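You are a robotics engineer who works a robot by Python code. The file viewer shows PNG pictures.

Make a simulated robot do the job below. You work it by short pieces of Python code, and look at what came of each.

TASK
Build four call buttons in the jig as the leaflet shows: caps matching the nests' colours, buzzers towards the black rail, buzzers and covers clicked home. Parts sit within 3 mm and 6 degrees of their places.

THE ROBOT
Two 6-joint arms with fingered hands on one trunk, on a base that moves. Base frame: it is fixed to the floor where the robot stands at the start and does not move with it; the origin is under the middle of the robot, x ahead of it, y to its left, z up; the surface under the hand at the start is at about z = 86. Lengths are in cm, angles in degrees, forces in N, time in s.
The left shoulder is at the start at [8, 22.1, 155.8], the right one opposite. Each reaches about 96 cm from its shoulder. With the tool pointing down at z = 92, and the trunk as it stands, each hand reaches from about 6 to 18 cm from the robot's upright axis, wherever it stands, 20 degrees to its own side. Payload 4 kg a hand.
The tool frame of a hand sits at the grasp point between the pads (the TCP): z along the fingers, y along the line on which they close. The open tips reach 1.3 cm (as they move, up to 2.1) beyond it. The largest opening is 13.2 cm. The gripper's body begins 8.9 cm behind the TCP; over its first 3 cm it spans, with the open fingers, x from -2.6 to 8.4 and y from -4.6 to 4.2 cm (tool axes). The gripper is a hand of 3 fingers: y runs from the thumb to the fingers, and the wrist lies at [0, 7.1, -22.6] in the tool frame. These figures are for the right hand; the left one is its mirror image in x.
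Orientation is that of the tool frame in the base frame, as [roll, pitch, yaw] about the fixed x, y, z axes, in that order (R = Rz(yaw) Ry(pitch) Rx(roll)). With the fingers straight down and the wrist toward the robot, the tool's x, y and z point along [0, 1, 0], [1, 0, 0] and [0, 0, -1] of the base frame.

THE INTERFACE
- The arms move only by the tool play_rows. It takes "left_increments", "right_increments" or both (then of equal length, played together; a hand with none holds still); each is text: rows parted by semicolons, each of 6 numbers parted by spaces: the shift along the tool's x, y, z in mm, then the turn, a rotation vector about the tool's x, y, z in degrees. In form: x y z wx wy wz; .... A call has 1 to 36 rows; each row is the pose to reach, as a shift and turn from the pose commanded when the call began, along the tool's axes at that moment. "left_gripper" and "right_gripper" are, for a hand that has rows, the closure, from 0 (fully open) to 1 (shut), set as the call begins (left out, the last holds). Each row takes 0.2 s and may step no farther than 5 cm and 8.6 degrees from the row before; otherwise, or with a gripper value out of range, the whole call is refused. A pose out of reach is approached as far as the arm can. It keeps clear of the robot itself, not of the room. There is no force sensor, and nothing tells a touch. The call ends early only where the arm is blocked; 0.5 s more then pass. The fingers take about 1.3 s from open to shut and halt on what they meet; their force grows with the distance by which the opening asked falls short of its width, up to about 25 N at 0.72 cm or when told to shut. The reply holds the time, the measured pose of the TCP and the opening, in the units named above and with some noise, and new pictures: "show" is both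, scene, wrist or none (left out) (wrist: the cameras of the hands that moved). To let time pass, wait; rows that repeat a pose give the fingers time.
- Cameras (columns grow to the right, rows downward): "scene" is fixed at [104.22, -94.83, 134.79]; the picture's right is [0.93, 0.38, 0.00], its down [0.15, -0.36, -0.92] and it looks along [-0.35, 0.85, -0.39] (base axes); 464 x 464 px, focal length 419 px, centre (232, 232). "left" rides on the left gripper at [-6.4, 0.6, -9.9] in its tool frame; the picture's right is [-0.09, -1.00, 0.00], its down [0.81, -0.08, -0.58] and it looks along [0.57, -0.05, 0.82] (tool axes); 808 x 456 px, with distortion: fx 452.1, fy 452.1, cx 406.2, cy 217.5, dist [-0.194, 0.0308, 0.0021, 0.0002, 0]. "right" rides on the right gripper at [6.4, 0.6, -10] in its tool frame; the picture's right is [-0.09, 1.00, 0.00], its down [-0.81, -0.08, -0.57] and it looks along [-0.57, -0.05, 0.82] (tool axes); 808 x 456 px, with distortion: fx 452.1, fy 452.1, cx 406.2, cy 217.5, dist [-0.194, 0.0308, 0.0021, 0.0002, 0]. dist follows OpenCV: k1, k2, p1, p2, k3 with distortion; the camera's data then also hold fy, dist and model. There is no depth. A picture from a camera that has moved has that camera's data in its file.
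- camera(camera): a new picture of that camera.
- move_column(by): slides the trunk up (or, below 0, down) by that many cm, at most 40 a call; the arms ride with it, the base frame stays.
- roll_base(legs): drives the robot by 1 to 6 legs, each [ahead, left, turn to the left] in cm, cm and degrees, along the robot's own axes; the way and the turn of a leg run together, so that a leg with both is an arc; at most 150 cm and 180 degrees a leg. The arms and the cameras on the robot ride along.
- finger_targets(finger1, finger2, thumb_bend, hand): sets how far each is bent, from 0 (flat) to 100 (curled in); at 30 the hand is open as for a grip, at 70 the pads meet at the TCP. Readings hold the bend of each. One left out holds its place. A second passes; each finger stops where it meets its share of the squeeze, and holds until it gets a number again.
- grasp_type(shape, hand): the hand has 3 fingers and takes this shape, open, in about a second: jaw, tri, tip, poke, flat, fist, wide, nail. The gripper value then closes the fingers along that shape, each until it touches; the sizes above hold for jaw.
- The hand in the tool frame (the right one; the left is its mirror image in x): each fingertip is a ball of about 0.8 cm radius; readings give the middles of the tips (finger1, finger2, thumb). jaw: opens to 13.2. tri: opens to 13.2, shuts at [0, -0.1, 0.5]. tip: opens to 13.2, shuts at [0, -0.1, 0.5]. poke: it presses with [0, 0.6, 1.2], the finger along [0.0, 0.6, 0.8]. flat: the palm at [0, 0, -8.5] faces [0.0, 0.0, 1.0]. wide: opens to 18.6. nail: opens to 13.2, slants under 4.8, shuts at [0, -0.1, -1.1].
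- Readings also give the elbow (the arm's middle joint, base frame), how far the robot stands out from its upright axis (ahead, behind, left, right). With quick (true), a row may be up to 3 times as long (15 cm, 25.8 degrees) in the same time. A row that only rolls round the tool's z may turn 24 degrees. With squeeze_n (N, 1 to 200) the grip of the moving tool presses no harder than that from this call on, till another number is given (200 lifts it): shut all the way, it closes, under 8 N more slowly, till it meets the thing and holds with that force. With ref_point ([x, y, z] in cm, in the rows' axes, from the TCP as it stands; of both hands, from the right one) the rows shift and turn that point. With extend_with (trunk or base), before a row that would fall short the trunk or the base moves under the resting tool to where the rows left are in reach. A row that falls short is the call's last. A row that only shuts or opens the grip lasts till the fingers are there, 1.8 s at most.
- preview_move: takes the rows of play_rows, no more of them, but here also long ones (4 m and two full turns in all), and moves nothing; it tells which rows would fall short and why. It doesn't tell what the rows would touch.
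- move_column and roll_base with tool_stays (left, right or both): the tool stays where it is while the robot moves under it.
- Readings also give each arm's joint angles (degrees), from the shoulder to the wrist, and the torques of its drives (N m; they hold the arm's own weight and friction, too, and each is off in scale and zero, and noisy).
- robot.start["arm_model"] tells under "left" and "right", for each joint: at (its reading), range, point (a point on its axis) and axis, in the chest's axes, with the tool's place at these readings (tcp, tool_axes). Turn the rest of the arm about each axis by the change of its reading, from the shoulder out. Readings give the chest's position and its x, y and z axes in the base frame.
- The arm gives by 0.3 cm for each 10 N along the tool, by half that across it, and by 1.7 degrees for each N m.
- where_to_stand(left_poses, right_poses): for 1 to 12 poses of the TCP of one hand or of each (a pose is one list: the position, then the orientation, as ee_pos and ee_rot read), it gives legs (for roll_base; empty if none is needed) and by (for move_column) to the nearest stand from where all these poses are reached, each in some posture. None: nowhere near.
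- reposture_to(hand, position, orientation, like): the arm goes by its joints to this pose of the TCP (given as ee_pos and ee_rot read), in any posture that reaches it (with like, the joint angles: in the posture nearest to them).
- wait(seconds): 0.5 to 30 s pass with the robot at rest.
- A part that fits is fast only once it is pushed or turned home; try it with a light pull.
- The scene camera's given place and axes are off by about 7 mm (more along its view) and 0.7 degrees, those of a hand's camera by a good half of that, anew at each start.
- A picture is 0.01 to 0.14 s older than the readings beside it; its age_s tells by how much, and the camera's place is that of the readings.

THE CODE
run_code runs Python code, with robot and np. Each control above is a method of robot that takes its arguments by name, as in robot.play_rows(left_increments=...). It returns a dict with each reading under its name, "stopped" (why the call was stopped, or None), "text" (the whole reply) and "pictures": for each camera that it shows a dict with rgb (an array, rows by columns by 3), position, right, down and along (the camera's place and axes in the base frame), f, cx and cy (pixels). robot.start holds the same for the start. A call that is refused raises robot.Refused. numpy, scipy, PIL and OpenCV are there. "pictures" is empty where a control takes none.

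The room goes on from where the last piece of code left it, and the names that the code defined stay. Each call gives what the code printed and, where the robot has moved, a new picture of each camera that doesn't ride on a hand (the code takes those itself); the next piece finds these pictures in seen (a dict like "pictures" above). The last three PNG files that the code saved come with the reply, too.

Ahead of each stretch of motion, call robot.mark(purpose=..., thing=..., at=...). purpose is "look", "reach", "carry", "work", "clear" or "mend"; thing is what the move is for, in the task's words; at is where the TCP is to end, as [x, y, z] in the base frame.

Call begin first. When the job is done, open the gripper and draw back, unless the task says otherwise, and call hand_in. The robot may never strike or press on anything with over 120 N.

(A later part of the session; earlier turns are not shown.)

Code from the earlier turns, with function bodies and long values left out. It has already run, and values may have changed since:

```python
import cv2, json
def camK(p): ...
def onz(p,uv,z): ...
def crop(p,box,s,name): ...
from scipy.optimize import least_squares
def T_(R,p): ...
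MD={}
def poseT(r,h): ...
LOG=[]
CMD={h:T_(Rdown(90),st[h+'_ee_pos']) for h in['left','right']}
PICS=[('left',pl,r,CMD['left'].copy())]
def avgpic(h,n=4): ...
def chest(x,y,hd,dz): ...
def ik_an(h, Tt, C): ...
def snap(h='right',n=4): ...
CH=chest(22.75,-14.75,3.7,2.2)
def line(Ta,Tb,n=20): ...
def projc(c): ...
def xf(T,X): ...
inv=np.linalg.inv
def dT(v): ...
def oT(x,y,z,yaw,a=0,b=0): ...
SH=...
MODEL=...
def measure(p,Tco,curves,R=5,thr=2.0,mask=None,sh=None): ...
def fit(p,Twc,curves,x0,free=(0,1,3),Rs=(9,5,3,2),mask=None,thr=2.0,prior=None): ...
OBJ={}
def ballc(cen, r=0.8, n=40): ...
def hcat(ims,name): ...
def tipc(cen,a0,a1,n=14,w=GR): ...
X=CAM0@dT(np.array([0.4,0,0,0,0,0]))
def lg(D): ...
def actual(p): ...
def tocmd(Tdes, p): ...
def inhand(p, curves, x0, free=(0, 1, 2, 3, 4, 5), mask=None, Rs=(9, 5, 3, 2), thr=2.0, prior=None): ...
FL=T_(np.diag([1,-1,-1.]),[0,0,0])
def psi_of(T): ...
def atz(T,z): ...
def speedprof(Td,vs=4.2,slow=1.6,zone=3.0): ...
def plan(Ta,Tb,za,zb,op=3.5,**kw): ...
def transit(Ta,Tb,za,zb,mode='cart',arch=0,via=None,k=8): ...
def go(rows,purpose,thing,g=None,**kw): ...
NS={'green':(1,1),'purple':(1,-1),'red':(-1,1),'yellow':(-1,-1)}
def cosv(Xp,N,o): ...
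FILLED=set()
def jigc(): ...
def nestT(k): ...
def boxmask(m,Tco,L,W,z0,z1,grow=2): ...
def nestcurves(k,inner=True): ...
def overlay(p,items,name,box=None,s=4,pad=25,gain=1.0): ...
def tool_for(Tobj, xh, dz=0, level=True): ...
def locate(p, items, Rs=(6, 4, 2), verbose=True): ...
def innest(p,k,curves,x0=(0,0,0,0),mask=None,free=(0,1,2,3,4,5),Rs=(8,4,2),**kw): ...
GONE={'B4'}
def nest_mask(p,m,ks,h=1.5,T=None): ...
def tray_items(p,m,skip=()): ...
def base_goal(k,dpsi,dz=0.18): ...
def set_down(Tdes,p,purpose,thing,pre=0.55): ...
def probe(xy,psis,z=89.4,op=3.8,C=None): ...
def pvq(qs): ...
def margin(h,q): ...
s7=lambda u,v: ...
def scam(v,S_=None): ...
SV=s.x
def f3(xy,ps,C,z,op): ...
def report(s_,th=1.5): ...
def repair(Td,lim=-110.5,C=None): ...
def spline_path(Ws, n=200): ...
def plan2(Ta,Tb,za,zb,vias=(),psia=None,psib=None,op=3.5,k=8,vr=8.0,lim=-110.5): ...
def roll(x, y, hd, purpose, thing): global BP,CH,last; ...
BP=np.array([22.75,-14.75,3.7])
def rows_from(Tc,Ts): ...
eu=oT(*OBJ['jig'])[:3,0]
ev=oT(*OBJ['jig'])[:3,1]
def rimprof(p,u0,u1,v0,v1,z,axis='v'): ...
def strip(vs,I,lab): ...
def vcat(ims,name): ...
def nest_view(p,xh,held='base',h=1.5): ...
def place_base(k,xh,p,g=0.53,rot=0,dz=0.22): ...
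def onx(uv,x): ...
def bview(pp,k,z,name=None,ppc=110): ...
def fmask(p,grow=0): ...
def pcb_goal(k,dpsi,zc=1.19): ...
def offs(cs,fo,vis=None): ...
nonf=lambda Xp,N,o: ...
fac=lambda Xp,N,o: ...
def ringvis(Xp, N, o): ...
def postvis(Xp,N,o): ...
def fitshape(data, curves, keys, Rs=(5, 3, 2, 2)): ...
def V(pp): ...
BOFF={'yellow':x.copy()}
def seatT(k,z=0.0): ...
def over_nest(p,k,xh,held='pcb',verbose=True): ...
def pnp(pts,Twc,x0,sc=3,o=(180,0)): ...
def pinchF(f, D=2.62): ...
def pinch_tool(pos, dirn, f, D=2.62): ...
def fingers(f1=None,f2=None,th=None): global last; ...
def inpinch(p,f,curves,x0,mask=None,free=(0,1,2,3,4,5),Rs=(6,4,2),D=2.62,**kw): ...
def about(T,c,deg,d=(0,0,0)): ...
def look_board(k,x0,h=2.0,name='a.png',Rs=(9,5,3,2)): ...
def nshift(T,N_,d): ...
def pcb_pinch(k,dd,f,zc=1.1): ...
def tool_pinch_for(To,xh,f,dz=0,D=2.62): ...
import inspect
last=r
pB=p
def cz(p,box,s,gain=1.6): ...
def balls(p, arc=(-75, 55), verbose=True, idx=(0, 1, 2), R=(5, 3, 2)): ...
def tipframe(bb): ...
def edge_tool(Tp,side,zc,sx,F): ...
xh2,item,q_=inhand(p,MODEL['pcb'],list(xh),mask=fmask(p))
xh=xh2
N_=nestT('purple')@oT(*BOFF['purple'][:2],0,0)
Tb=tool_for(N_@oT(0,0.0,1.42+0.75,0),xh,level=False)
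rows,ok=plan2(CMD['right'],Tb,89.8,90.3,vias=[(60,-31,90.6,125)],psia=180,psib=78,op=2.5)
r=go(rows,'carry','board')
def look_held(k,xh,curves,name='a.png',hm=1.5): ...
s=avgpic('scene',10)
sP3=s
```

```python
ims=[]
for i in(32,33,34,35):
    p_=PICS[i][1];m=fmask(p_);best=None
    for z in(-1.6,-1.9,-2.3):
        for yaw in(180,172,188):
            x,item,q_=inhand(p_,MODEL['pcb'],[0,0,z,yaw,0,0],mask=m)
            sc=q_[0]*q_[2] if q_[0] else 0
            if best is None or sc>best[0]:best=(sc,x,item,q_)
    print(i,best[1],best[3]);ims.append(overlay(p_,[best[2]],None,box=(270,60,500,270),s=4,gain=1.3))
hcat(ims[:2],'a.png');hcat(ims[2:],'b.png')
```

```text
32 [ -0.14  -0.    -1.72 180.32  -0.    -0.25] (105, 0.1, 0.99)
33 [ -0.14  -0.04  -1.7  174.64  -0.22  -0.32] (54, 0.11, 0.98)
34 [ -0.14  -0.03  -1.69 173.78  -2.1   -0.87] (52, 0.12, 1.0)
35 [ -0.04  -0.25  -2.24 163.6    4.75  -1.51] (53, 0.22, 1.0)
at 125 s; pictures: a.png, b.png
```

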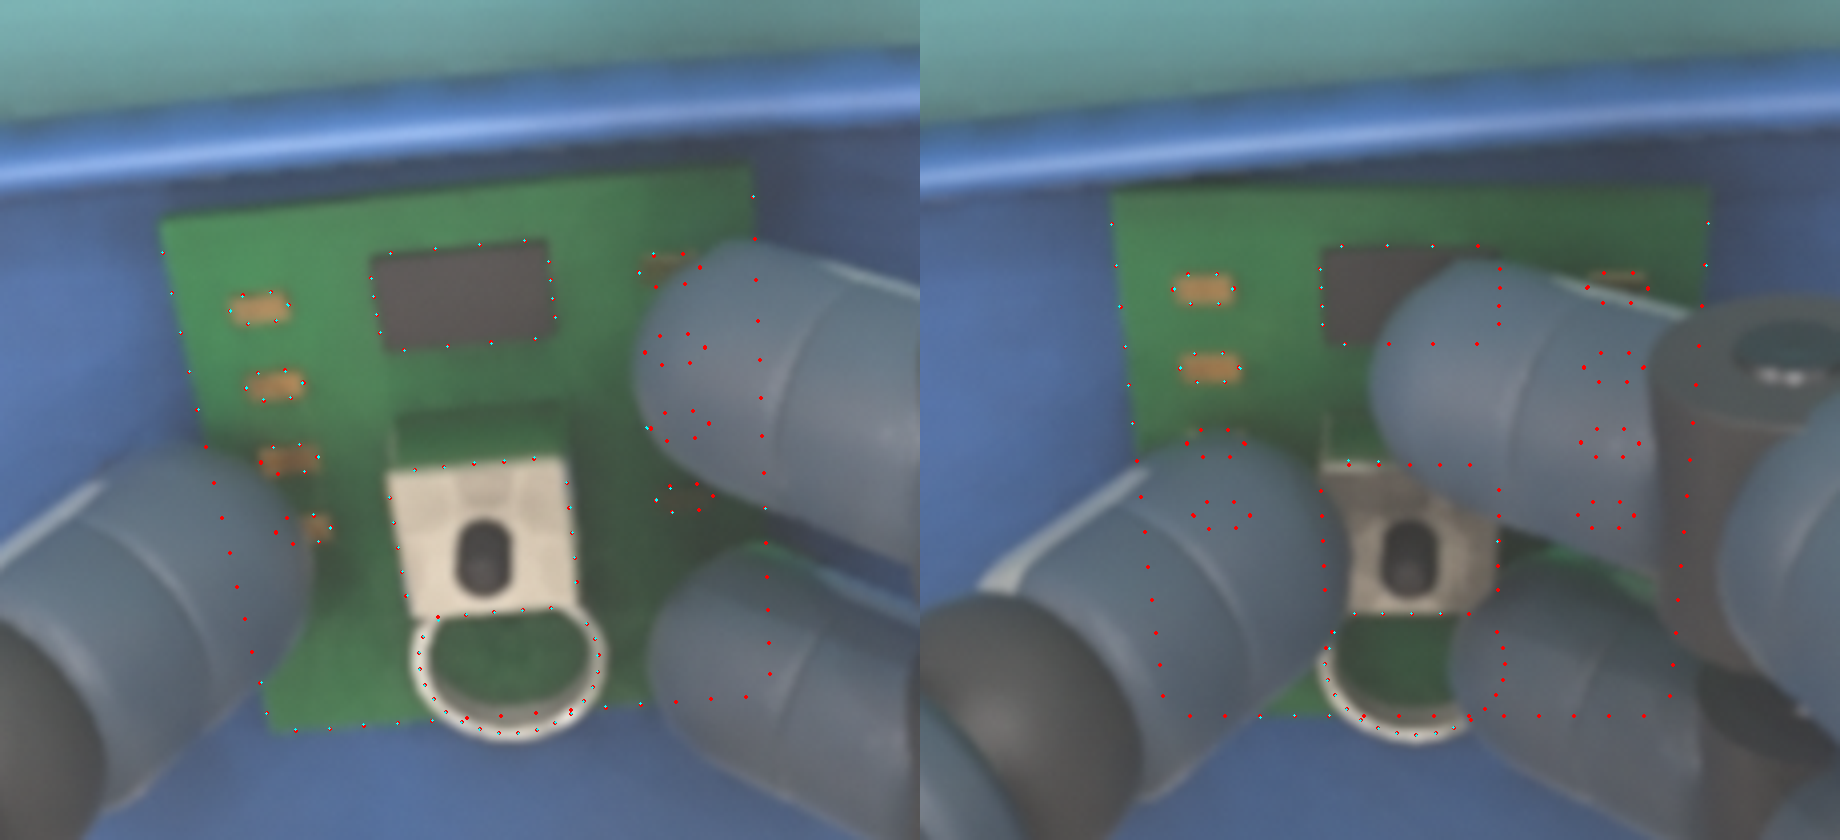

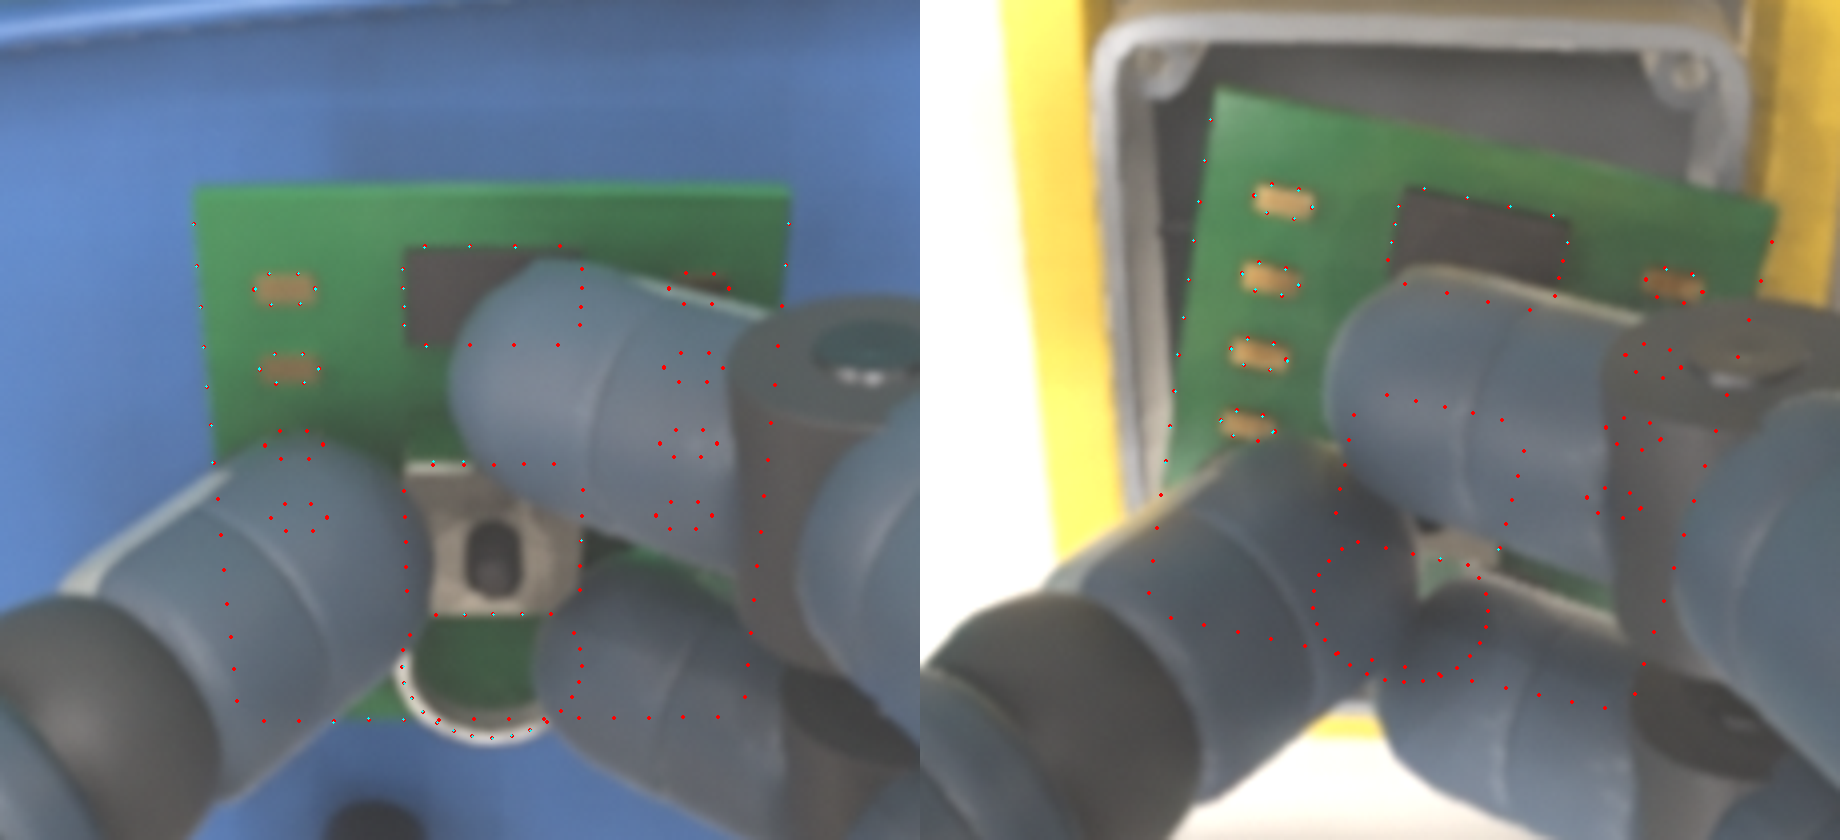

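```python
def tool_on_x(uv,x):
    K,d=camK(pB);n=cv2.undistortPoints(np.array([[uv]],float),K,np.array(d))[0,0];v=X[:3,:3]@np.array([*n,1.]);o=X[:3,3];return o+v*(x-o[0])/v[0]
for nm,uv,tip in[('jaw33',(270+(1800-920)/4,60+345/4),(0.79,.52)),('nail shut',(150+1055/3,478/3),(.5,-1.1)),('nail 2.2',(878/1.5,243/1.5),(2.22,-1.13)),('open',(1037/1.5,225/1.5),(7.19,.59))]:
    for xx in(2.0,2.15,2.3):
        k=tool_on_x(uv,xx);v=k[1:]-np.array(tip);print(nm,xx,k,'len %.2f slant %.0f'%(np.linalg.norm(v),np.degrees(np.arctan2(v[0],-v[1]))))
sc=scam(SV,sP3)
cs=np.array([(222,259),(400,260),(401,366),(213,366)])/10+np.array([170,265])-.5
P=onz(sc,cs,86.75);print(P,P.mean(0),np.degrees(np.arctan2(*((P[0]+P[1]-P[2]-P[3])[[1,0]]))),P.mean(0)[:2]@np.array([eu[:2],ev[:2]]).T)
print(onz(sc,np.array([[516,240]])/10+np.array([170,265])-.5,87.1))
```

```text
jaw33 2.0 [ 2.    2.44 -1.05] len 2.27 slant 46
jaw33 2.15 [ 2.15  2.39 -1.34] len 2.45 slant 41
jaw33 2.3 [ 2.3   2.34 -1.64] len 2.66 slant 36
nail shut 2.0 [ 2.    2.58 -1.67] len 2.16 slant 75
nail shut 2.15 [ 2.15  2.53 -1.94] len 2.20 slant 67
nail shut 2.3 [ 2.3   2.47 -2.22] len 2.27 slant 61
nail 2.2 2.0 [ 2.    4.24 -2.01] len 2.20 slant 67
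nail 2.2 2.15 [ 2.15  4.13 -2.27] len 2.22 slant 59
nail 2.2 2.3 [ 2.3   4.02 -2.53] len 2.28 slant 52
open 2.0 [ 2.    6.8  -1.74] len 2.36 slant -10
open 2.15 [ 2.15  6.6  -2.01] len 2.66 slant -13
open 2.3 [ 2.3   6.41 -2.28] len 2.97 slant -15
[[ 66.22 -20.96  86.75]
 [ 69.99 -19.51  86.75]
 [ 71.86 -23.63  86.75]
 [ 68.08 -25.13  86.75]] [ 69.04 -22.31  86.75] 114.25382675887937 [72.18 -7.36]
[ 72.33 -18.27  87.1 ]
at 125 s; pictures: none, as the robot has not moved
```

```python
prev=None
for r_,c_ in LOG:
    C_=T_(np.array(r_['chest axes']).T,r_['chest position'])
    Tc=c_['right']
    if prev is not None and r_['time_s']>40 and abs(prev[1]['chest position'][0]-r_['chest position'][0])<.5:
        Cc=chest(*BP,2.2) if abs(r_['chest position'][0]-23.4)<.5 else C_
        qa,qb,qm=[ik_an('right',T,Cc) for T in(prev[0],Tc,poseT(r_,'right'))]
        if qa is not None and qb is not None and qm is not None:
            print('%.1f'%r_['time_s'],'dcmd',np.delete(qb-qa,2).round(1),'err',np.delete(qm-qb,2).round(2),(poseT(r_,'right')[:3,3]-Tc[:3,3]).round(2),r_['chest position'][2])
    prev=(Tc,r_)
```

```text
41.4 dcmd [  9.5  38.9 -26.2   3.5 -29.2 -20.6] err [-0.08 -0.07  0.09 -0.15  0.13  0.44] [-0.05 -0.02  0.  ] 157.96
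42.8 dcmd [ 0.   0.  -0.2  0.   0.1 -0.1] err [-0.14 -0.13  0.17 -0.15  0.08  0.56] [-0.14 -0.02  0.01] 157.96
45.0 dcmd [ 10.5   4.4   4.   -3.3 -37.6 -33.2] err [ 0.42 -0.08  0.26  0.24 -0.45 -0.08] [-0.01 -0.18  0.14] 157.96
53.1 dcmd [  16.9  -43.4   24.   -59.7   72.7 -213.4] err [-0.39 -0.01  0.39 -0.37 -0.58  0.55] [0.09 0.01 0.21] 158.14
54.5 dcmd [ 1.6  0.6 -2.2  0.9  2.  -1.7] err [-1.7  -0.35  0.86 -1.44 -1.37  2.09] [-0.17  0.09  0.38] 158.17
55.0 dcmd [ 0.4  0.2  0.   0.5 -0.1 -0.8] err [-2.03 -0.22  0.74 -1.69 -1.7   2.5 ] [-0.19  0.13  0.31] 158.17
56.6 dcmd [0. 0. 0. 0. 0. 0.] err [-0.79 -0.45  0.63 -0.47 -0.39  0.88] [-0.2   0.12  0.27] 158.02
59.9 dcmd [-23.   66.5 -59.2 -13.  -64.6  89.3] err [-0.48  0.25 -0.05 -0.02 -0.53  0.24] [-0.03  0.38  0.22] 158.06
61.2 dcmd [ 0.5  1.1 -4.4  0.1  3.2  1.6] err [-0.54  0.43 -0.25 -0.51 -1.06  0.46] [0.01 0.19 0.36] 158.13
62.0 dcmd [ 0.   0.5 -1.7  0.   1.   0.7] err [-0.54  0.28  0.67 -1.13 -2.02  0.07] [ 0.15 -0.03  0.81] 158.1
63.2 dcmd [-1.6  0.5  0.3  0.6 -1.6  0.8] err [-0.2   0.3  -0.22 -0.43 -0.54 -0.04] [0.05 0.   0.22] 157.99
64.9 dcmd [ 0.1 -0.4 -0.  -0.   0.4  0.2] err [-0.04  0.27 -0.39  0.14 -0.32 -0.21] [-0.11  0.04  0.04] 157.99
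66.1 dcmd [0. 0. 0. 0. 0. 0.] err [-0.05  0.28 -0.4   0.11 -0.27 -0.27] [-0.1   0.05  0.04] 158.02
70.4 dcmd [-25.7 -64.4  65.5  18.5 -16.4  31.9] err [ 0.58  0.04  0.18 -0.06 -0.2  -0.75] [-0.03  0.03  0.11] 158.11
71.3 dcmd [-0.9  0.4 -1.6  0.6  0.9  1.4] err [ 0.88  0.12  0.56 -0.21 -0.47 -1.47] [0.06 0.21 0.31] 158.12
72.7 dcmd [0. 0. 0. 0. 0. 0.] err [ 0.22  0.46 -0.03 -0.34 -0.71 -0.77] [0.16 0.15 0.11] 158.11
76.3 dcmd [  24.5   34.2  -14.9  -14.6   46.1 -107.8] err [-0.23  0.42 -0.57 -0.21 -0.2   0.13] [ 0.09  0.15 -0.1 ] 158.1
79.8 dcmd [-0.2  0.8 -6.3 -1.8  4.6  3.8] err [-0.11 -0.18  0.31  0.51  0.   -0.51] [-0.19  0.13  0.05] 158.1
81.1 dcmd [-0.2  1.2 -5.4 -2.3  3.4  3.3] err [ 0.15  0.17  0.37  0.66 -0.63 -1.03] [ 0.05 -0.01  0.27] 158.1
82.3 dcmd [0. 0. 0. 0. 0. 0.] err [ 0.15  0.11  0.43  0.67 -0.63 -1.04] [ 0.02 -0.03  0.27] 158.1
83.8 dcmd [-0.2 -1.2  7.   2.1 -5.  -3.6] err [ 0.02  0.05  0.09  0.39 -0.39 -0.57] [-0.12 -0.02  0.04] 158.1
87.8 dcmd [-30.  -37.4  23.9  16.3 -51.1 103.4] err [ 0.84  0.19  0.19 -0.45 -0.41 -1.11] [0.09 0.03 0.16] 158.04
89.0 dcmd [-12.8  -3.    2.4   1.3   2.8   3. ] err [ 0.06 -0.12  0.28  0.21 -0.   -0.22] [-0.1   0.06  0.11] 158.0
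92.4 dcmd [ 0.5  1.4 -3.2 -0.6  1.6 -0.4] err [-0.8  -0.11  0.68  0.52 -0.86  0.22] [-0.19  0.07  0.36] 158.06
93.2 dcmd [ 0.9  0.1 -0.4 -0.5  0.5 -0.7] err [-0.09 -0.24  1.04  0.04 -1.12 -0.32] [-0.07 -0.04  0.56] 158.16
94.0 dcmd [ 0.  -0.2  0.7 -0.  -0.4 -0.1] err [ 1.1   0.14  0.45 -0.43 -0.39 -1.53] [0.05 0.16 0.26] 158.08
96.9 dcmd [-4.3 -1.6  0.  -0.8  1.9 -1.1] err [ 2.18 -0.08  0.27 -0.84  0.55 -2.14] [0.08 0.04 0.1 ] 158.09
98.6 dcmd [ 5.7 -0.3 -0.8 -3.1  2.6 -4.8] err [ 0.86 -0.22  0.48 -0.14  0.18 -0.91] [-0.05  0.03  0.19] 158.09
103.3 dcmd [ 30.1  76.3 -73.1 -21.2  39.4 -70.3] err [ 0.24 -0.62  1.5   0.73 -0.61 -1.25] [-0.08 -0.22  0.2 ] 158.04
106.3 dcmd [ -0.3   6.8 -16.9  -4.8   7.3   8.8] err [-0.21  0.07  0.63  0.13 -0.71 -0.63] [0.11 0.23 0.4 ] 158.09
108.9 dcmd [ 0.  -5.8 15.1  4.1 -6.8 -7.5] err [-0.1   0.68 -0.81  0.06 -0.06 -0.2 ] [0.1  0.23 0.2 ] 158.07
111.2 dcmd [  9.6 -31.7  46.    3.9 -32.8  18.3] err [ 0.26 -0.05  0.39  0.25 -0.01 -0.38] [ 0.07 -0.02  0.16] 158.28
115.2 dcmd [ -4.3   3.9  -2.5   9.6  38.7 -56.5] err [-0.04  0.24 -0.47 -0.23 -0.22  0.21] [ 0.01 -0.04 -0.13] 158.28
116.8 dcmd [ -6.9  11.4 -22.9 -16.5  -8.    8.9] err [-0.02  0.    0.13  0.37 -0.31 -0.01] [-0.12  0.06  0.03] 158.06
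117.9 dcmd [ 0.4  0.6 -3.8 -1.4  2.8  2.2] err [-0.11 -0.22  0.46  0.28 -0.23 -0.37] [-0.16  0.03  0.06] 158.06
119.3 dcmd [0. 0. 0. 0. 0. 0.] err [-0.26 -0.27  0.9   0.28 -0.49 -0.35] [-0.13  0.19  0.26] 158.06
120.4 dcmd [ 0.  -1.8  6.6  1.8 -3.4 -3.8] err [ 0.06 -0.46  0.69  0.38  0.01 -0.39] [-0.19 -0.11 -0.02] 158.06
124.7 dcmd [ 19.2 -44.9  45.2  11.  -37.6  73.3] err [ 0.04  0.37  0.11  0.02 -0.49 -0.56] [0.2  0.14 0.17] 158.0
at 125 s; pictures: none, as the robot has not moved
```

```python
OBJ['P3']=np.array([69.04,-22.31,86.59,114.3,0,0]);OBJ['Z1']=np.array([72.2,-17.9,86.59,0,0,0]);del OBJ['Z1']
FN=T_(np.eye(3),[0,0,-1.17])
Tpre=edge_tool(oT(*OBJ['P3']),1,2.75,0,FN);print(Tpre[:3,3],psi_of(Tpre))
rows,ok=plan2(CMD['right'],Tpre,90.2,89.6,vias=[(59,-30,90.6,140)],psia=78,psib=204,op=2.5,vr=8.4);print(ok)
assert ok
r=go(rows,'mend','board',g=0.85,squeeze_n=12);print(r['right_fingertips'])
def look_obj(key,curves,name='a.png',free=(0,1,2,3,4,5),Rs=(14,9,5,3,2),box=(200,40,600,340),F=None,s=3):
    p=snap(n=6);m=fmask(p)
    x,obs,q_=fit(p,V(p),curves,OBJ[key],free=(0,1,3),mask=m,Rs=Rs)
    x,obs,q_=fit(p,V(p),curves,x,free=free,mask=m,Rs=(4,3,2));print(key,x,q_)
    Rel=inv(oT(*x))@actual(p)@(FN if F is None else F);print(' tips in part',Rel[:3,3],'y axis %.2f'%psi_of(Rel),'tilt',np.degrees(Rel[:2,2]))
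    overlay(p,[(inv(V(p))@oT(*x),curves,obs)],name,box=box,s=s,gain=1.3);return p,x
p,x=look_obj('P3',MODEL['pcb'])
```

```text
[ 69.04 -22.31  88.17] -155.70000000000002
rows 17 joint margin -4.1 stand clear 1.7 max dq [ 3.  2.  0.  3.  9.  6. 14.] tilt 1 
 low z [88.7 89.  89.1 89.2 89.2 89.3 89.3 89.3 89.3 89.2 89.1 89.  88.9 88.7 88.5 87.7 86.9] 
 q end [ -23.   -5.    0.   84.   -2.  -40. -176.]
False
Traceback (most recent call last):
  File "code99", line 5, in <module>
    assert ok
           ^^
AssertionError
at 125 s; pictures: none, as the robot has not moved
```

```python
probe((69.04,-22.31),[24.3,-155.7,114.3,-65.7],z=86.5,op=2.5)
print(MD['right']['rng'])
for k in NS:
    print(k);probe(nestT(k)[:2,3],[-102,78,-12,168],z=88.0,op=2.5)
print('P2');probe((83.46,-27.44),[-102.7,77.3,-12.7,167.3],z=86.5,op=2.5)
print('P4');probe((87.9,0.9),[-75,105,15,195],z=86.5,op=2.5)
```

```text
psi 24.3  q [ -23.   21.   48.    1. -109.    2.] m 6 cl 9.3  q [ -23.   19.   58.    1. -116.    2.] m -1 cl 9.2
 psi -155.7  q [ -23.   -4.   81.   -3.  -37. -176.] m -4 cl 8.6  q [ -23.   -5.   87.   -2.  -42. -176.] m -4 cl 8.7
 psi 114.3  q [-33.   9.  65. -39. -86. -71.] m 21 cl 4.2  q [-33.   7.  73. -39. -90. -75.] m 24 cl 4.5
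 psi -65.7  q [-13.   8.  67.  40. -83.  74.] m 22 cl 10.9  q [-13.   6.  74.  40. -88.  78.] m 24 cl 11.0
[[-107.  107.]
 [ -66.  124.]
 [   0.    0.]
 [   2.  147.]
 [-164.  164.]
 [-115.  115.]
 [-172.  172.]]
green
 psi -102  q [ -5. -33. 105.  42. -63.  94.] m 21 cl 5.2  q [ -5. -34. 111.  41. -67.  98.] m 21 cl 5.3
 psi 78  q [ -39.  -20.   97.  -23. -110.  -37.] m 5 cl -2.0  q [ -39.  -21.  103.  -24. -115.  -39.] m 0 cl -1.8
 psi -12  q [ -15.  -19.   97.   21. -112.   33.] m 3 cl 2.7  q [ -15.  -20.  103.   22. -117.   35.] m -2 cl 2.9
 psi 168  q [ -47.  -34.  105.  -42.  -58. -100.] m 32 cl 5.3  q [ -47.  -35.  112.  -40.  -62. -103.] m 31 cl 5.5
purple
 psi -102  q [ 36. -33. 105.  37. -89.  64.] m -12 cl 14.8  q [ 36. -35. 111.  37. -92.  66.] m -14 cl 14.9
 psi 78  q [-19. -30. 104. -32. -98. -53.] m 17 cl 7.0  q [ -19.  -32.  110.  -33. -101.  -56.] m 14 cl 7.1
 psi -12  q [  10.  -24.  100.    4. -116.    6.] m -1 cl 11.7  q [  10.  -25.  106.    4. -121.    7.] m -6 cl 11.8
 psi 168  q [  -2.  -43.  109.  -24.  -29. -145.] m 18 cl 13.3  q [  -2.  -45.  115.  -21.  -33. -148.] m 18 cl 13.4
red
 psi -102  q [-40. -44. 109.  38. -37. 120.] m 22 cl 4.5  q [-40. -46. 115.  35. -40. 124.] m 20 cl 4.5
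 psi 78  q [ -64.  -25.  101.   -7. -115.  -11.] m -0 cl -0.9  q [ -64.  -27.  107.   -8. -120.  -12.] m -5 cl -0.1
 psi -12  q [ -34.  -30.  104.   30. -101.   48.] m 14 cl 1.1  q [ -34.  -32.  110.   30. -105.   50.] m 10 cl 1.1
 psi 168  q [-90. -35. 106. -38. -85. -66.] m 17 cl 5.6  q [-90. -37. 112. -38. -89. -69.] m 17 cl 5.5
yellow
 psi -102  q [ 70. -44. 109.  22. -98.  32.] m -23 cl 14.5  q [  70.  -46.  115.   22. -102.   34.] m -25 cl 14.5
 psi 78  q [ -53.  -39.  107.  -14. -106.  -21.] m 9 cl 9.1  q [ -53.  -41.  114.  -14. -110.  -22.] m 5 cl 9.6
 psi -12  q [   4.  -38.  107.    8. -109.   11.] m 6 cl 11.2  q [   4.  -40.  113.    8. -113.   12.] m 2 cl 11.2
 psi 168  q [-134.  -47.  109.  -19.  -98.  -27.] m -27 cl 15.3  q [-134.  -49.  115.  -20. -101.  -29.] m -27 cl 15.7
P2
 psi -102.7  q [ -4.  26.  40.  45. -60.  89.] m 13 cl 14.9  q [ -4.  23.  51.  42. -65.  95.] m 16 cl 13.8
 psi 77.3   none   none
 psi -12.7   none   none
 psi 167.3  q [ -15.   18.   53.  -31.  -40. -130.] m 17 cl 10.7  q [ -15.   16.   62.  -28.  -45. -135.] m 20 cl 10.7
P4
 psi -75   none   none
 psi 105   none   none
 psi 15   none   none
 psi 195   none   none
at 125 s; pictures: none, as the robot has not moved
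```

```python
Tpre=edge_tool(oT(*OBJ['P3']),-1,2.7,0,FN);print(Tpre[:3,3],psi_of(Tpre))
rows,ok=plan2(CMD['right'],Tpre,90.2,89.2,vias=[(59,-31,90.4,48)],psia=78,psib=24,op=2.5,vr=8.4,lim=-113.2);print(ok)
assert ok
r=go(rows,'mend','board',g=0.85,squeeze_n=12);print(r['right_fingertips'])
def look_obj(key,curves,name='a.png',free=(0,1,2,3,4,5),Rs=(14,9,5,3,2),box=(200,40,600,340),F=None,s=3):
    p=snap(n=6);m=fmask(p)
    x,obs,q_=fit(p,V(p),curves,OBJ[key],free=(0,1,3),mask=m,Rs=Rs)
    x,obs,q_=fit(p,V(p),curves,x,free=free,mask=m,Rs=(4,3,2));print(key,x,q_)
    Rel=inv(oT(*x))@actual(p)@(FN if F is None else F);print(' tips in part',Rel[:3,3],'y axis %.2f'%psi_of(Rel),'tilt',np.degrees(Rel[:2,2]))
    overlay(p,[(inv(V(p))@oT(*x),curves,obs)],name,box=box,s=s,gain=1.3);return p,x
p,x=look_obj('P3',MODEL['pcb'])
```

```text
[ 69.04 -22.31  88.12] 24.3
rows 11 joint margin 0.5 stand clear 5.5 max dq [ 0.  8.  0. 14.  5.  5.  8.] tilt 10 
 low z [88.7 88.9 89.  89.1 89.  88.8 88.6 88.2 87.9 87.6 86.8] 
 q end [ -23.   20.    0.   53.    1. -113.    2.]
True
t 127.2 stopped None base [23.62, -18.72, 3.4] chest [23.37, -18.83, 158.12]
right [68.29, -22.52, 89.51] [176.0, -0.2, 115.8] w 2.04 q [-22.8, 13.2, 0.0, 66.3, 0.5, -115.4, 0.5] err [-0.75 -0.21  1.39] [-4.    0.25 -1.49]
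[[1.13, 1.72, -1.08], [-1.23, 1.79, -1.17], [-0.05, -1.93, -1.13]]
P3 [ 69.08 -22.47  86.69 113.69   1.06  -1.01] (110, 0.15, 1.0)
 tips in part [0.27 0.92 3.97] y axis -87.83 tilt [-0.66 -5.03]
at 127 s; pictures: scene, a.png
```

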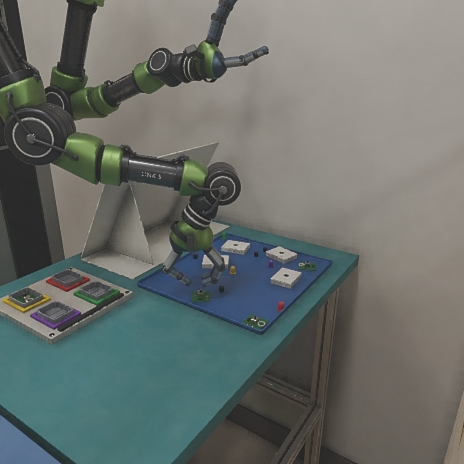

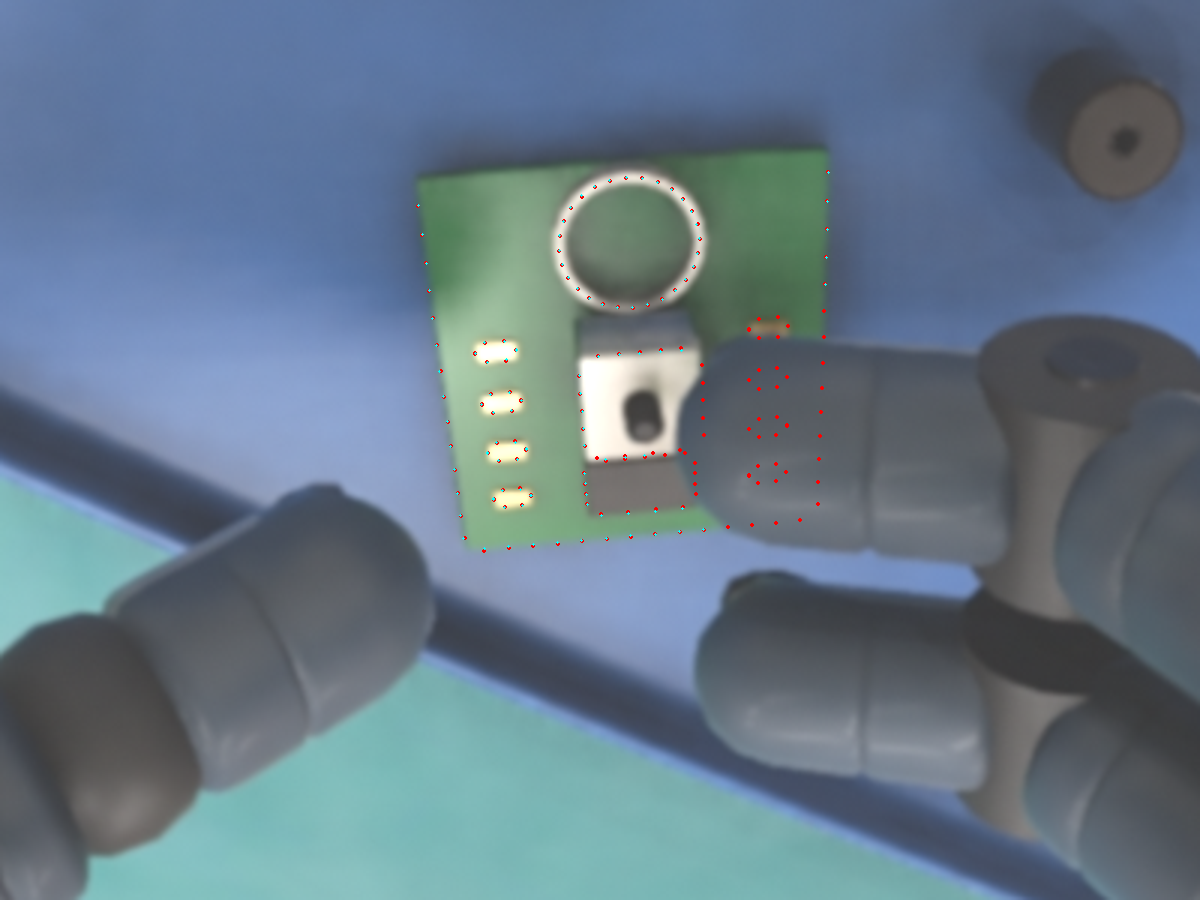

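```python
print(r['text'][:900])
for T in rows[-4:]:print(T[:3,3],round(psi_of(T),1),np.degrees(T[:2,2]).round(1),ik_an('right',T,CH).round(1), lg(inv(T)@actual(p)).round(2))
print(actual(p)[:3,3],psi_of(actual(p)),np.degrees(actual(p)[:2,2]))
print(robot.preview_move(right_increments='0 0 0 0 0 0')['text'])
```

```text
time_s: 127.2
left_ee_pos: [69.9, 2.14, 142.5]
left_ee_rot: [49.1, 10.7, 79.9]
left_width: 13.2
left_shape: jaw
left_bend: [30.0, 30.0, 30.0]
left_fingertips: [[-1.12, 7.39, 0.56], [1.23, 7.39, 0.49], [0.0, -7.52, 0.34]]
left_joint angles: [-1.9, -28.9, 0.0, 141.8, 29.0, -24.8, -15.8]
left_joint torques: [1.33, 0.52, 1.42, 7.44, 0.35, 1.05, -0.06]
left_elbow: [15.14, 3.52, 123.52]
right_ee_pos: [68.29, -22.52, 89.51]
right_ee_rot: [176.0, -0.2, 115.8]
right_width: 2.04
right_shape: nail
right_bend: [70.0, 70.0, 48.0]
right_fingertips: [[1.13, 1.72, -1.08], [-1.23, 1.79, -1.17], [-0.05, -1.93, -1.13]]
right_joint angles: [-22.8, 13.2, 0.0, 66.3, 0.5, -115.4, 0.5]
right_joint torques: [0.83, 15.5, -0.05, 4.94, -0.08, -0.09, -0.21]
right_elbow: [43.59, -35.12, 122.38]
right hand out of reach, approached as far as the arm can: row 10 (row 10: joint 5 at its end (1 is at the shoulder); short 
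[ 65.66 -25.35  89.79] 33.3 [8.5 4.3] [ -22.3    3.4    0.    79.7   -4.9 -113.3   -7.7] [0.88 3.63 0.87 5.61 0.4  7.37]
[ 67.75 -23.48  89.43] 27.5 [6.7 3.2] [ -22.5    9.7    0.    71.1   -1.  -113.5   -1.6] [0.54 0.9  0.04 3.43 0.22 1.75]
[ 69.01 -22.34  88.86] 24.4 [0.9 0.4] [ -22.6   18.1    0.    57.3    1.3 -114.5    1.8] [ 0.07 -0.74 -0.66 -2.97  0.23 -1.43]
[ 69.04 -22.31  88.12] 24.3 [0. 0.] [ -22.6   19.7    0.    53.4    1.4 -113.2    1.9] [ 0.05 -0.79 -1.39 -3.99  0.25 -1.49]
[ 68.3  -22.59  89.51] 25.7835155540181 [3.5  1.91]
every row is in reach
right fingertips at the last pose, as now bent (base frame): [[69.4, -20.9, 90.3], [70.4, -23.1, 90.3], [66.6, -23.6, 90.1]]
at 127 s; pictures: scene
```

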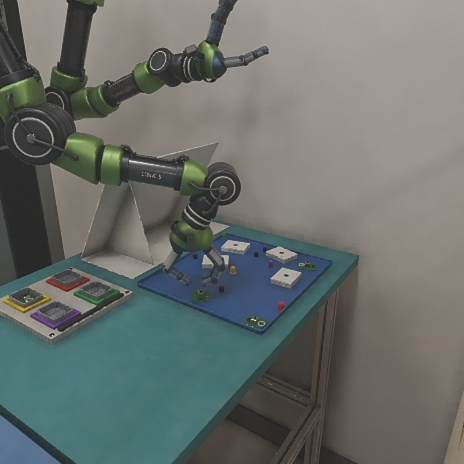

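```python
import re,json
print(r['text'][880:1200])
def recmd(r=None,n=24):
    r=last if r is None else r;tips=np.array(r['right_fingertips']);rng=np.random.default_rng(0);D=[];Y=[]
    for i in range(n):
        d=rng.uniform(-1,1,3)*(150 if i%2 else 5);t=robot.preview_move(right_increments='%.2f %.2f %.2f 0 0 0'%tuple(d))['text']
        m=re.search(r'right fingertips at the last pose.*?: (\[\[.*?\]\])',t)
        if m:D.append(np.round(d,2)/10);Y.append(json.loads(m.group(1)))
    for i in range(n//2):
        d=rng.uniform(-1,1,3)*5;w=np.array([0,0,180.]) if i%2 else np.array([180.,0,0]);t=robot.preview_move(right_increments='%.2f %.2f %.2f %.1f %.1f %.1f'%(*d,*w))['text']
        m=re.search(r'right fingertips at the last pose.*?: (\[\[.*?\]\])',t)
        if m:D.append(np.r_[np.round(d,2)/10,w]);Y.append(json.loads(m.group(1)))
    T0=poseT(r,'right')
    def f(v):
        T=T0@dT(v[:6]);tp=tips+v[6:].reshape(3,3)
        return np.r_[np.concatenate([(xf(T@dT(np.r_[d,0,0,0][:6]),tp)-np.array(y)).ravel() for d,y in zip(D,Y)]),v[6:]*.3]
    s=least_squares(f,np.zeros(15));print(len(D),'rms',s.fun.std().round(3),'cmd vs meas',s.x[:6],'tips',tips+s.x[6:].reshape(3,3));return T0@dT(s.x[:6])
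Tn=recmd();print(Tn[:3,3],psi_of(Tn),np.degrees(Tn[:2,2]))
```

```text
he shoulder); short by 0.8 cm and 4.0 degrees)
right joints allow a turn about the tool's z of: [170.0, -170.0]
trunk travel left (down, up): [-83.3, 0.7]
robot x, y, heading: [23.62, -18.72, 3.4]
stands out: [56.3, 29.0, 29.5, 31.4]
chest position: [23.37, -18.83, 158.12]
chest axes: [[0.998, 0.0632, -0.0012], [-0.063
36 rms 0.028 cmd vs meas [-0.28 -0.07  0.43 -0.24 -0.19 -0.16] tips [[ 1.21  1.81 -1.09]
 [-1.19  1.8  -1.09]
 [ 0.   -1.9  -1.2 ]]
[ 68.38 -22.78  89.08] 25.946016995243827 [3.81 1.85]
at 127 s; pictures: scene
```

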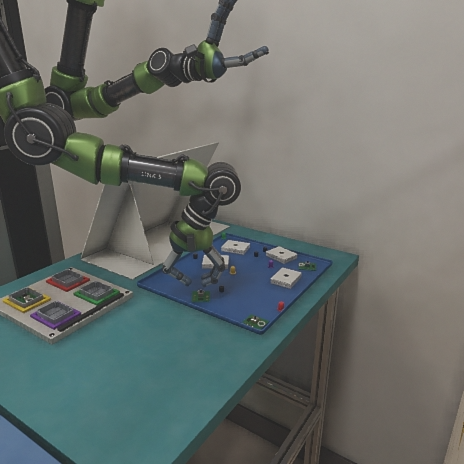

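```python
CMD['right']=Tn.copy();OBJ['P3']=np.array([69.08,-22.47,86.6,113.7,0,0])
FN=T_(np.eye(3),[0,0.085,-1.09])   # switch centre between thumb and fingers, at the height of the finger balls
Tpre=edge_tool(oT(*OBJ['P3']),-1,1.75,0,FN);print(Tpre[:3,3])
Ls=line(CMD['right'],Tpre,101);rows=[T_(Ls[a][:3,:3],np.r_[Ls[b][:2,3],Ls[c][2,3]]) for a,b,c in((20,45,30),(55,90,62),(85,100,87),(100,100,100))]
print([ik_an('right',T,CH)[5].round(1) for T in rows])
r=go(rows,'reach','board')
p,x=look_obj('P3',MODEL['pcb'])
```

```text
[ 69.   -22.5   87.26]
[np.float64(-113.3), np.float64(-112.4), np.float64(-111.7), np.float64(-111.3)]
t 128.9 stopped None base [23.61, -18.72, 3.4] chest [23.41, -18.81, 158.12]
right [68.93, -22.53, 87.25] [179.9, 0.0, 113.7] w 2.04 q [-22.2, 19.3, 0.0, 53.1, 1.6, -112.2, 2.2] err [-0.07 -0.03 -0.01] [-0.1  0.  -0. ]
P3 [ 69.04 -22.51  86.55 113.55   0.01   0.08] (114, 0.2, 0.89)
 tips in part [ 0.08 -0.01  1.87] y axis -89.82 tilt [ 0.12 -0.1 ]
at 129 s; pictures: scene, a.png
```

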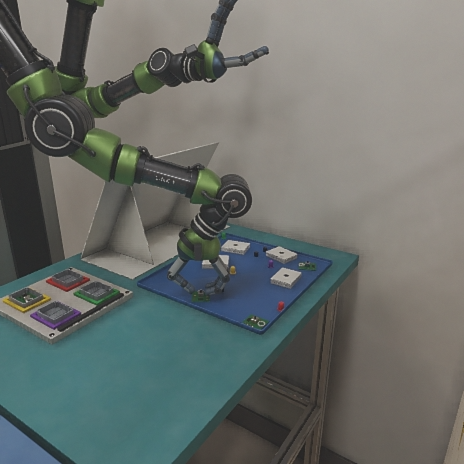

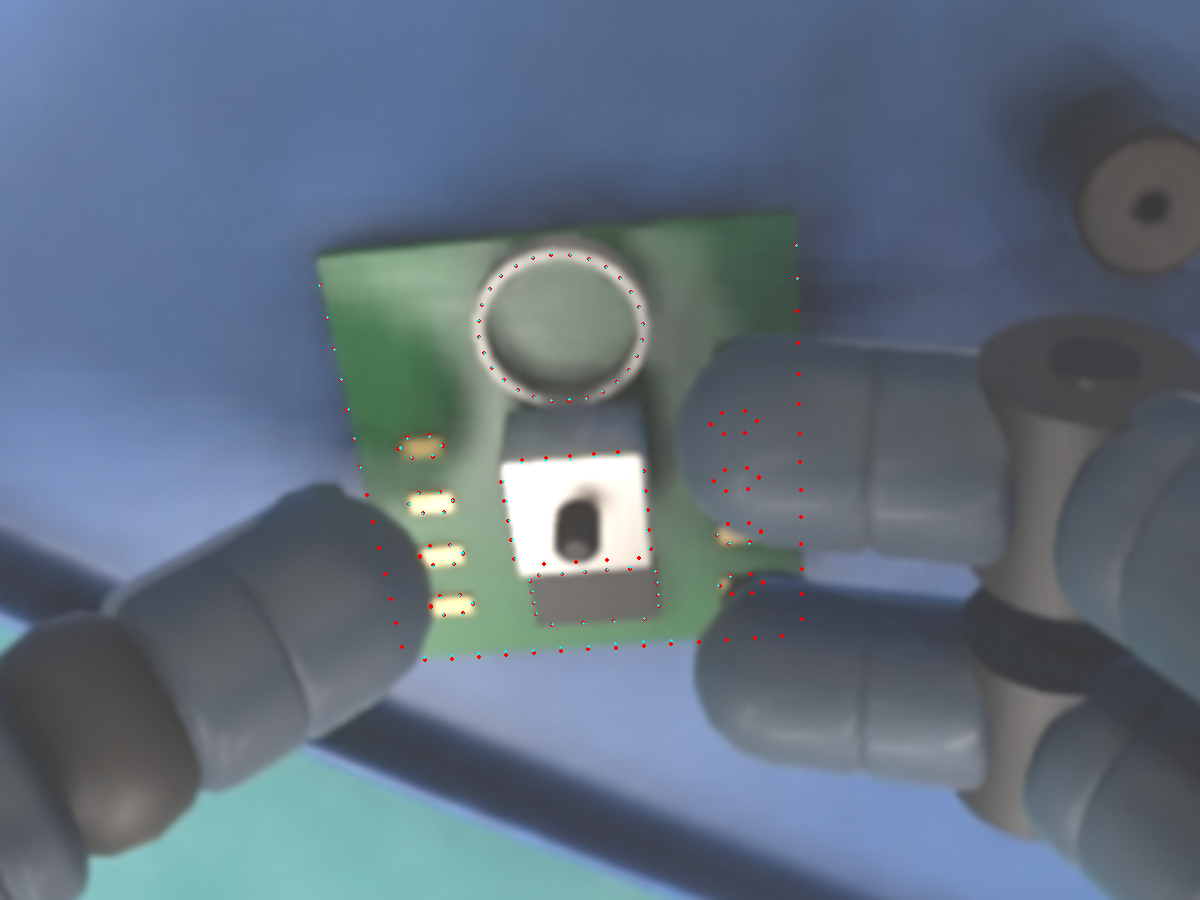

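```python
def tips_exact(n=10):
    rng=np.random.default_rng(1);Y=[]
    T=CMD['right']
    for i in range(n):
        d=np.round(rng.uniform(-3,3,3),2);t=robot.preview_move(right_increments='%.2f %.2f %.2f 0 0 0'%tuple(d))['text']
        Y.append(xf(inv(T@dT(np.r_[d/10,0,0,0])),json.loads(re.search(r'right fingertips at the last pose.*?: (\[\[.*?\]\])',t).group(1))))
    return np.mean(Y,0)
te=tips_exact(20);print(te)
def balls_xy(p,te):
    out=[]
    for i in range(3):
        c=te[i].copy()
        for Rr in(5,3,2):
            ob=measure(p,inv(X),tipc(c,-100,30,n=24),Rr,1.5)
            if not ob:break
            o=ob[0]
            f=lambda v:((projc(xf(inv(X),tipc([*v,c[2]],-100,30,n=24)[0]['f'](SH)[0][o['idx']]))-o['uv'])*o['n']).sum(1)
            s=least_squares(f,c[:2],loss='cauchy',f_scale=.6);c[:2]=s.x
        out.append(c);print(i,c,c-te[i],len(o['idx']),np.median(np.abs(s.fun)).round(2))
    return np.array(out)
bb=balls_xy(p,te)
overlay(p,[(inv(X),sum([ballc(c) for c in bb],[]),None)],'a.png',box=(230,120,560,320),s=4,gain=1.3)
```

```text
[[ 1.2   1.79 -1.1 ]
 [-1.2   1.79 -1.1 ]
 [ 0.   -1.9  -1.2 ]]
0 [ 1.07  1.76 -1.1 ] [-0.13 -0.04  0.  ] 19 0.58
1 [-1.23  1.77 -1.1 ] [-0.02 -0.02  0.  ] 23 0.18
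2 [-0.11 -1.91 -1.2 ] [-0.11 -0.    0.  ] 18 0.26
at 129 s; pictures: scene, a.png
```

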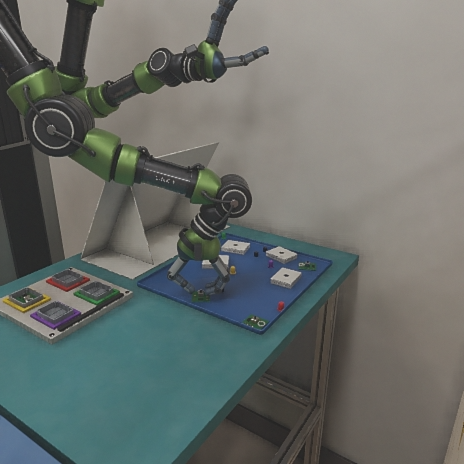

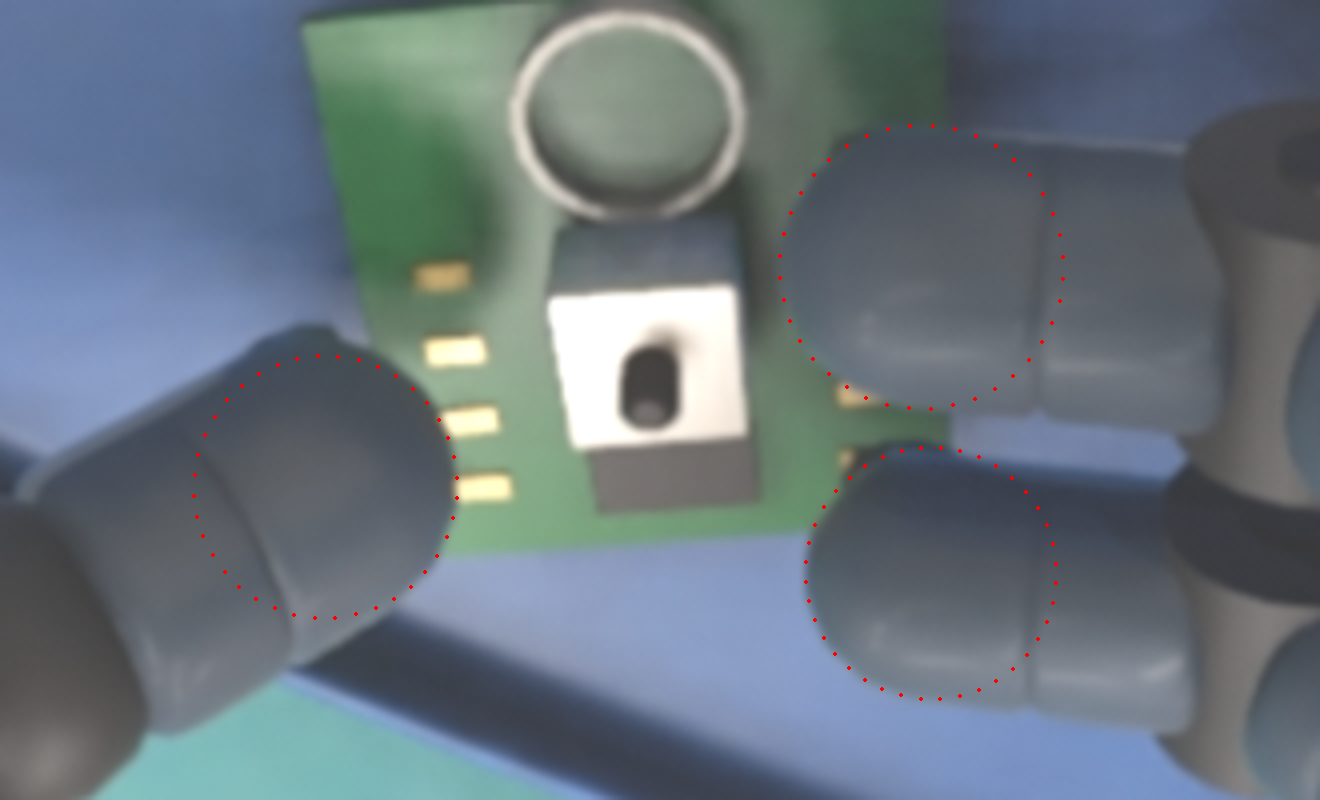

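```python
FN=T_(np.eye(3),[-0.04,0.085,-1.12])
OBJ['P3']=x.copy();OBJ['P3'][4:]=0
Tc=tocmd(edge_tool(oT(*OBJ['P3']),-1,1.0,0,FN),p)
r=go(line(CMD['right'],Tc,3)[1:],'reach','board')
p,x=look_obj('P3',MODEL['pcb'])
```

```text
t 129.7 stopped None base [23.61, -18.72, 3.4] chest [23.33, -18.8, 158.13]
right [69.02, -22.69, 86.51] [180.0, -0.1, 113.7] w 2.09 q [-22.0, 20.3, 0.0, 50.0, 1.4, -110.3, 1.9] err [ 0.01 -0.14  0.15] [-0.09  0.15 -0.18]
P3 [ 69.11 -22.59  86.69 113.47  -1.2   -0.9 ] (104, 0.35, 0.84)
 tips in part [-0.1   0.01  1.04] y axis -89.77 tilt [-0.78  1.17]
at 130 s; pictures: scene, a.png
```

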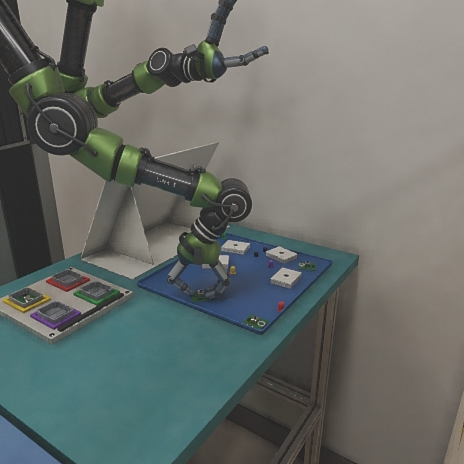

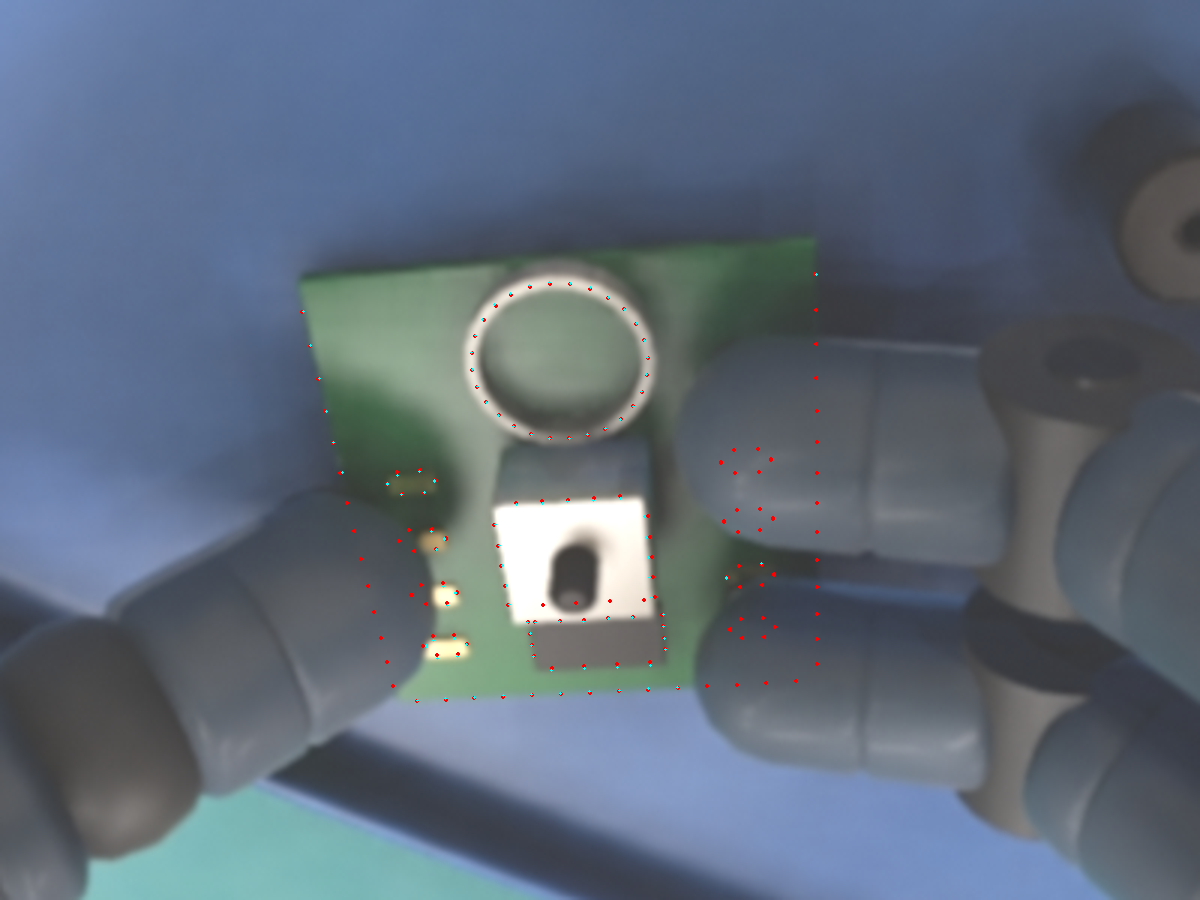

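```python
PCB2=[c for c in MODEL['pcb'] if not c['name'].startswith(('chip','pad'))]
for pp in(PICS[-2][1],p):
  for cs in(MODEL['pcb'],PCB2):
    x4,obs,q_=fit(pp,V(pp),cs,OBJ['P3'],free=(0,1,2,3),mask=fmask(pp),Rs=(6,4,3,2))
    Rel=inv(oT(*x4))@actual(pp)@FN;print(x4,q_,Rel[:3,3])
bb=balls_xy(p,te)
```

```text
[ 69.04 -22.51  86.55 113.55   0.     0.  ] (114, 0.2, 0.89) [ 0.04 -0.01  1.89]
[ 69.03 -22.53  86.51 113.09   0.     0.  ] (68, 0.29, 0.9) [ 0.06 -0.03  1.93]
[ 69.12 -22.62  86.65 113.58   0.     0.  ] (105, 0.33, 0.81) [-0.08  0.02  1.08]
[ 69.1  -22.68  86.57 112.38   0.     0.  ] (65, 0.36, 0.86) [-0.04 -0.02  1.16]
0 [ 1.07  1.75 -1.1 ] [-0.13 -0.04  0.  ] 17 0.41
1 [-1.23  1.77 -1.1 ] [-0.02 -0.03  0.  ] 23 0.15
2 [ 0.01 -1.87 -1.2 ] [0.   0.03 0.  ] 11 0.24
at 130 s; pictures: none, as the robot has not moved
```

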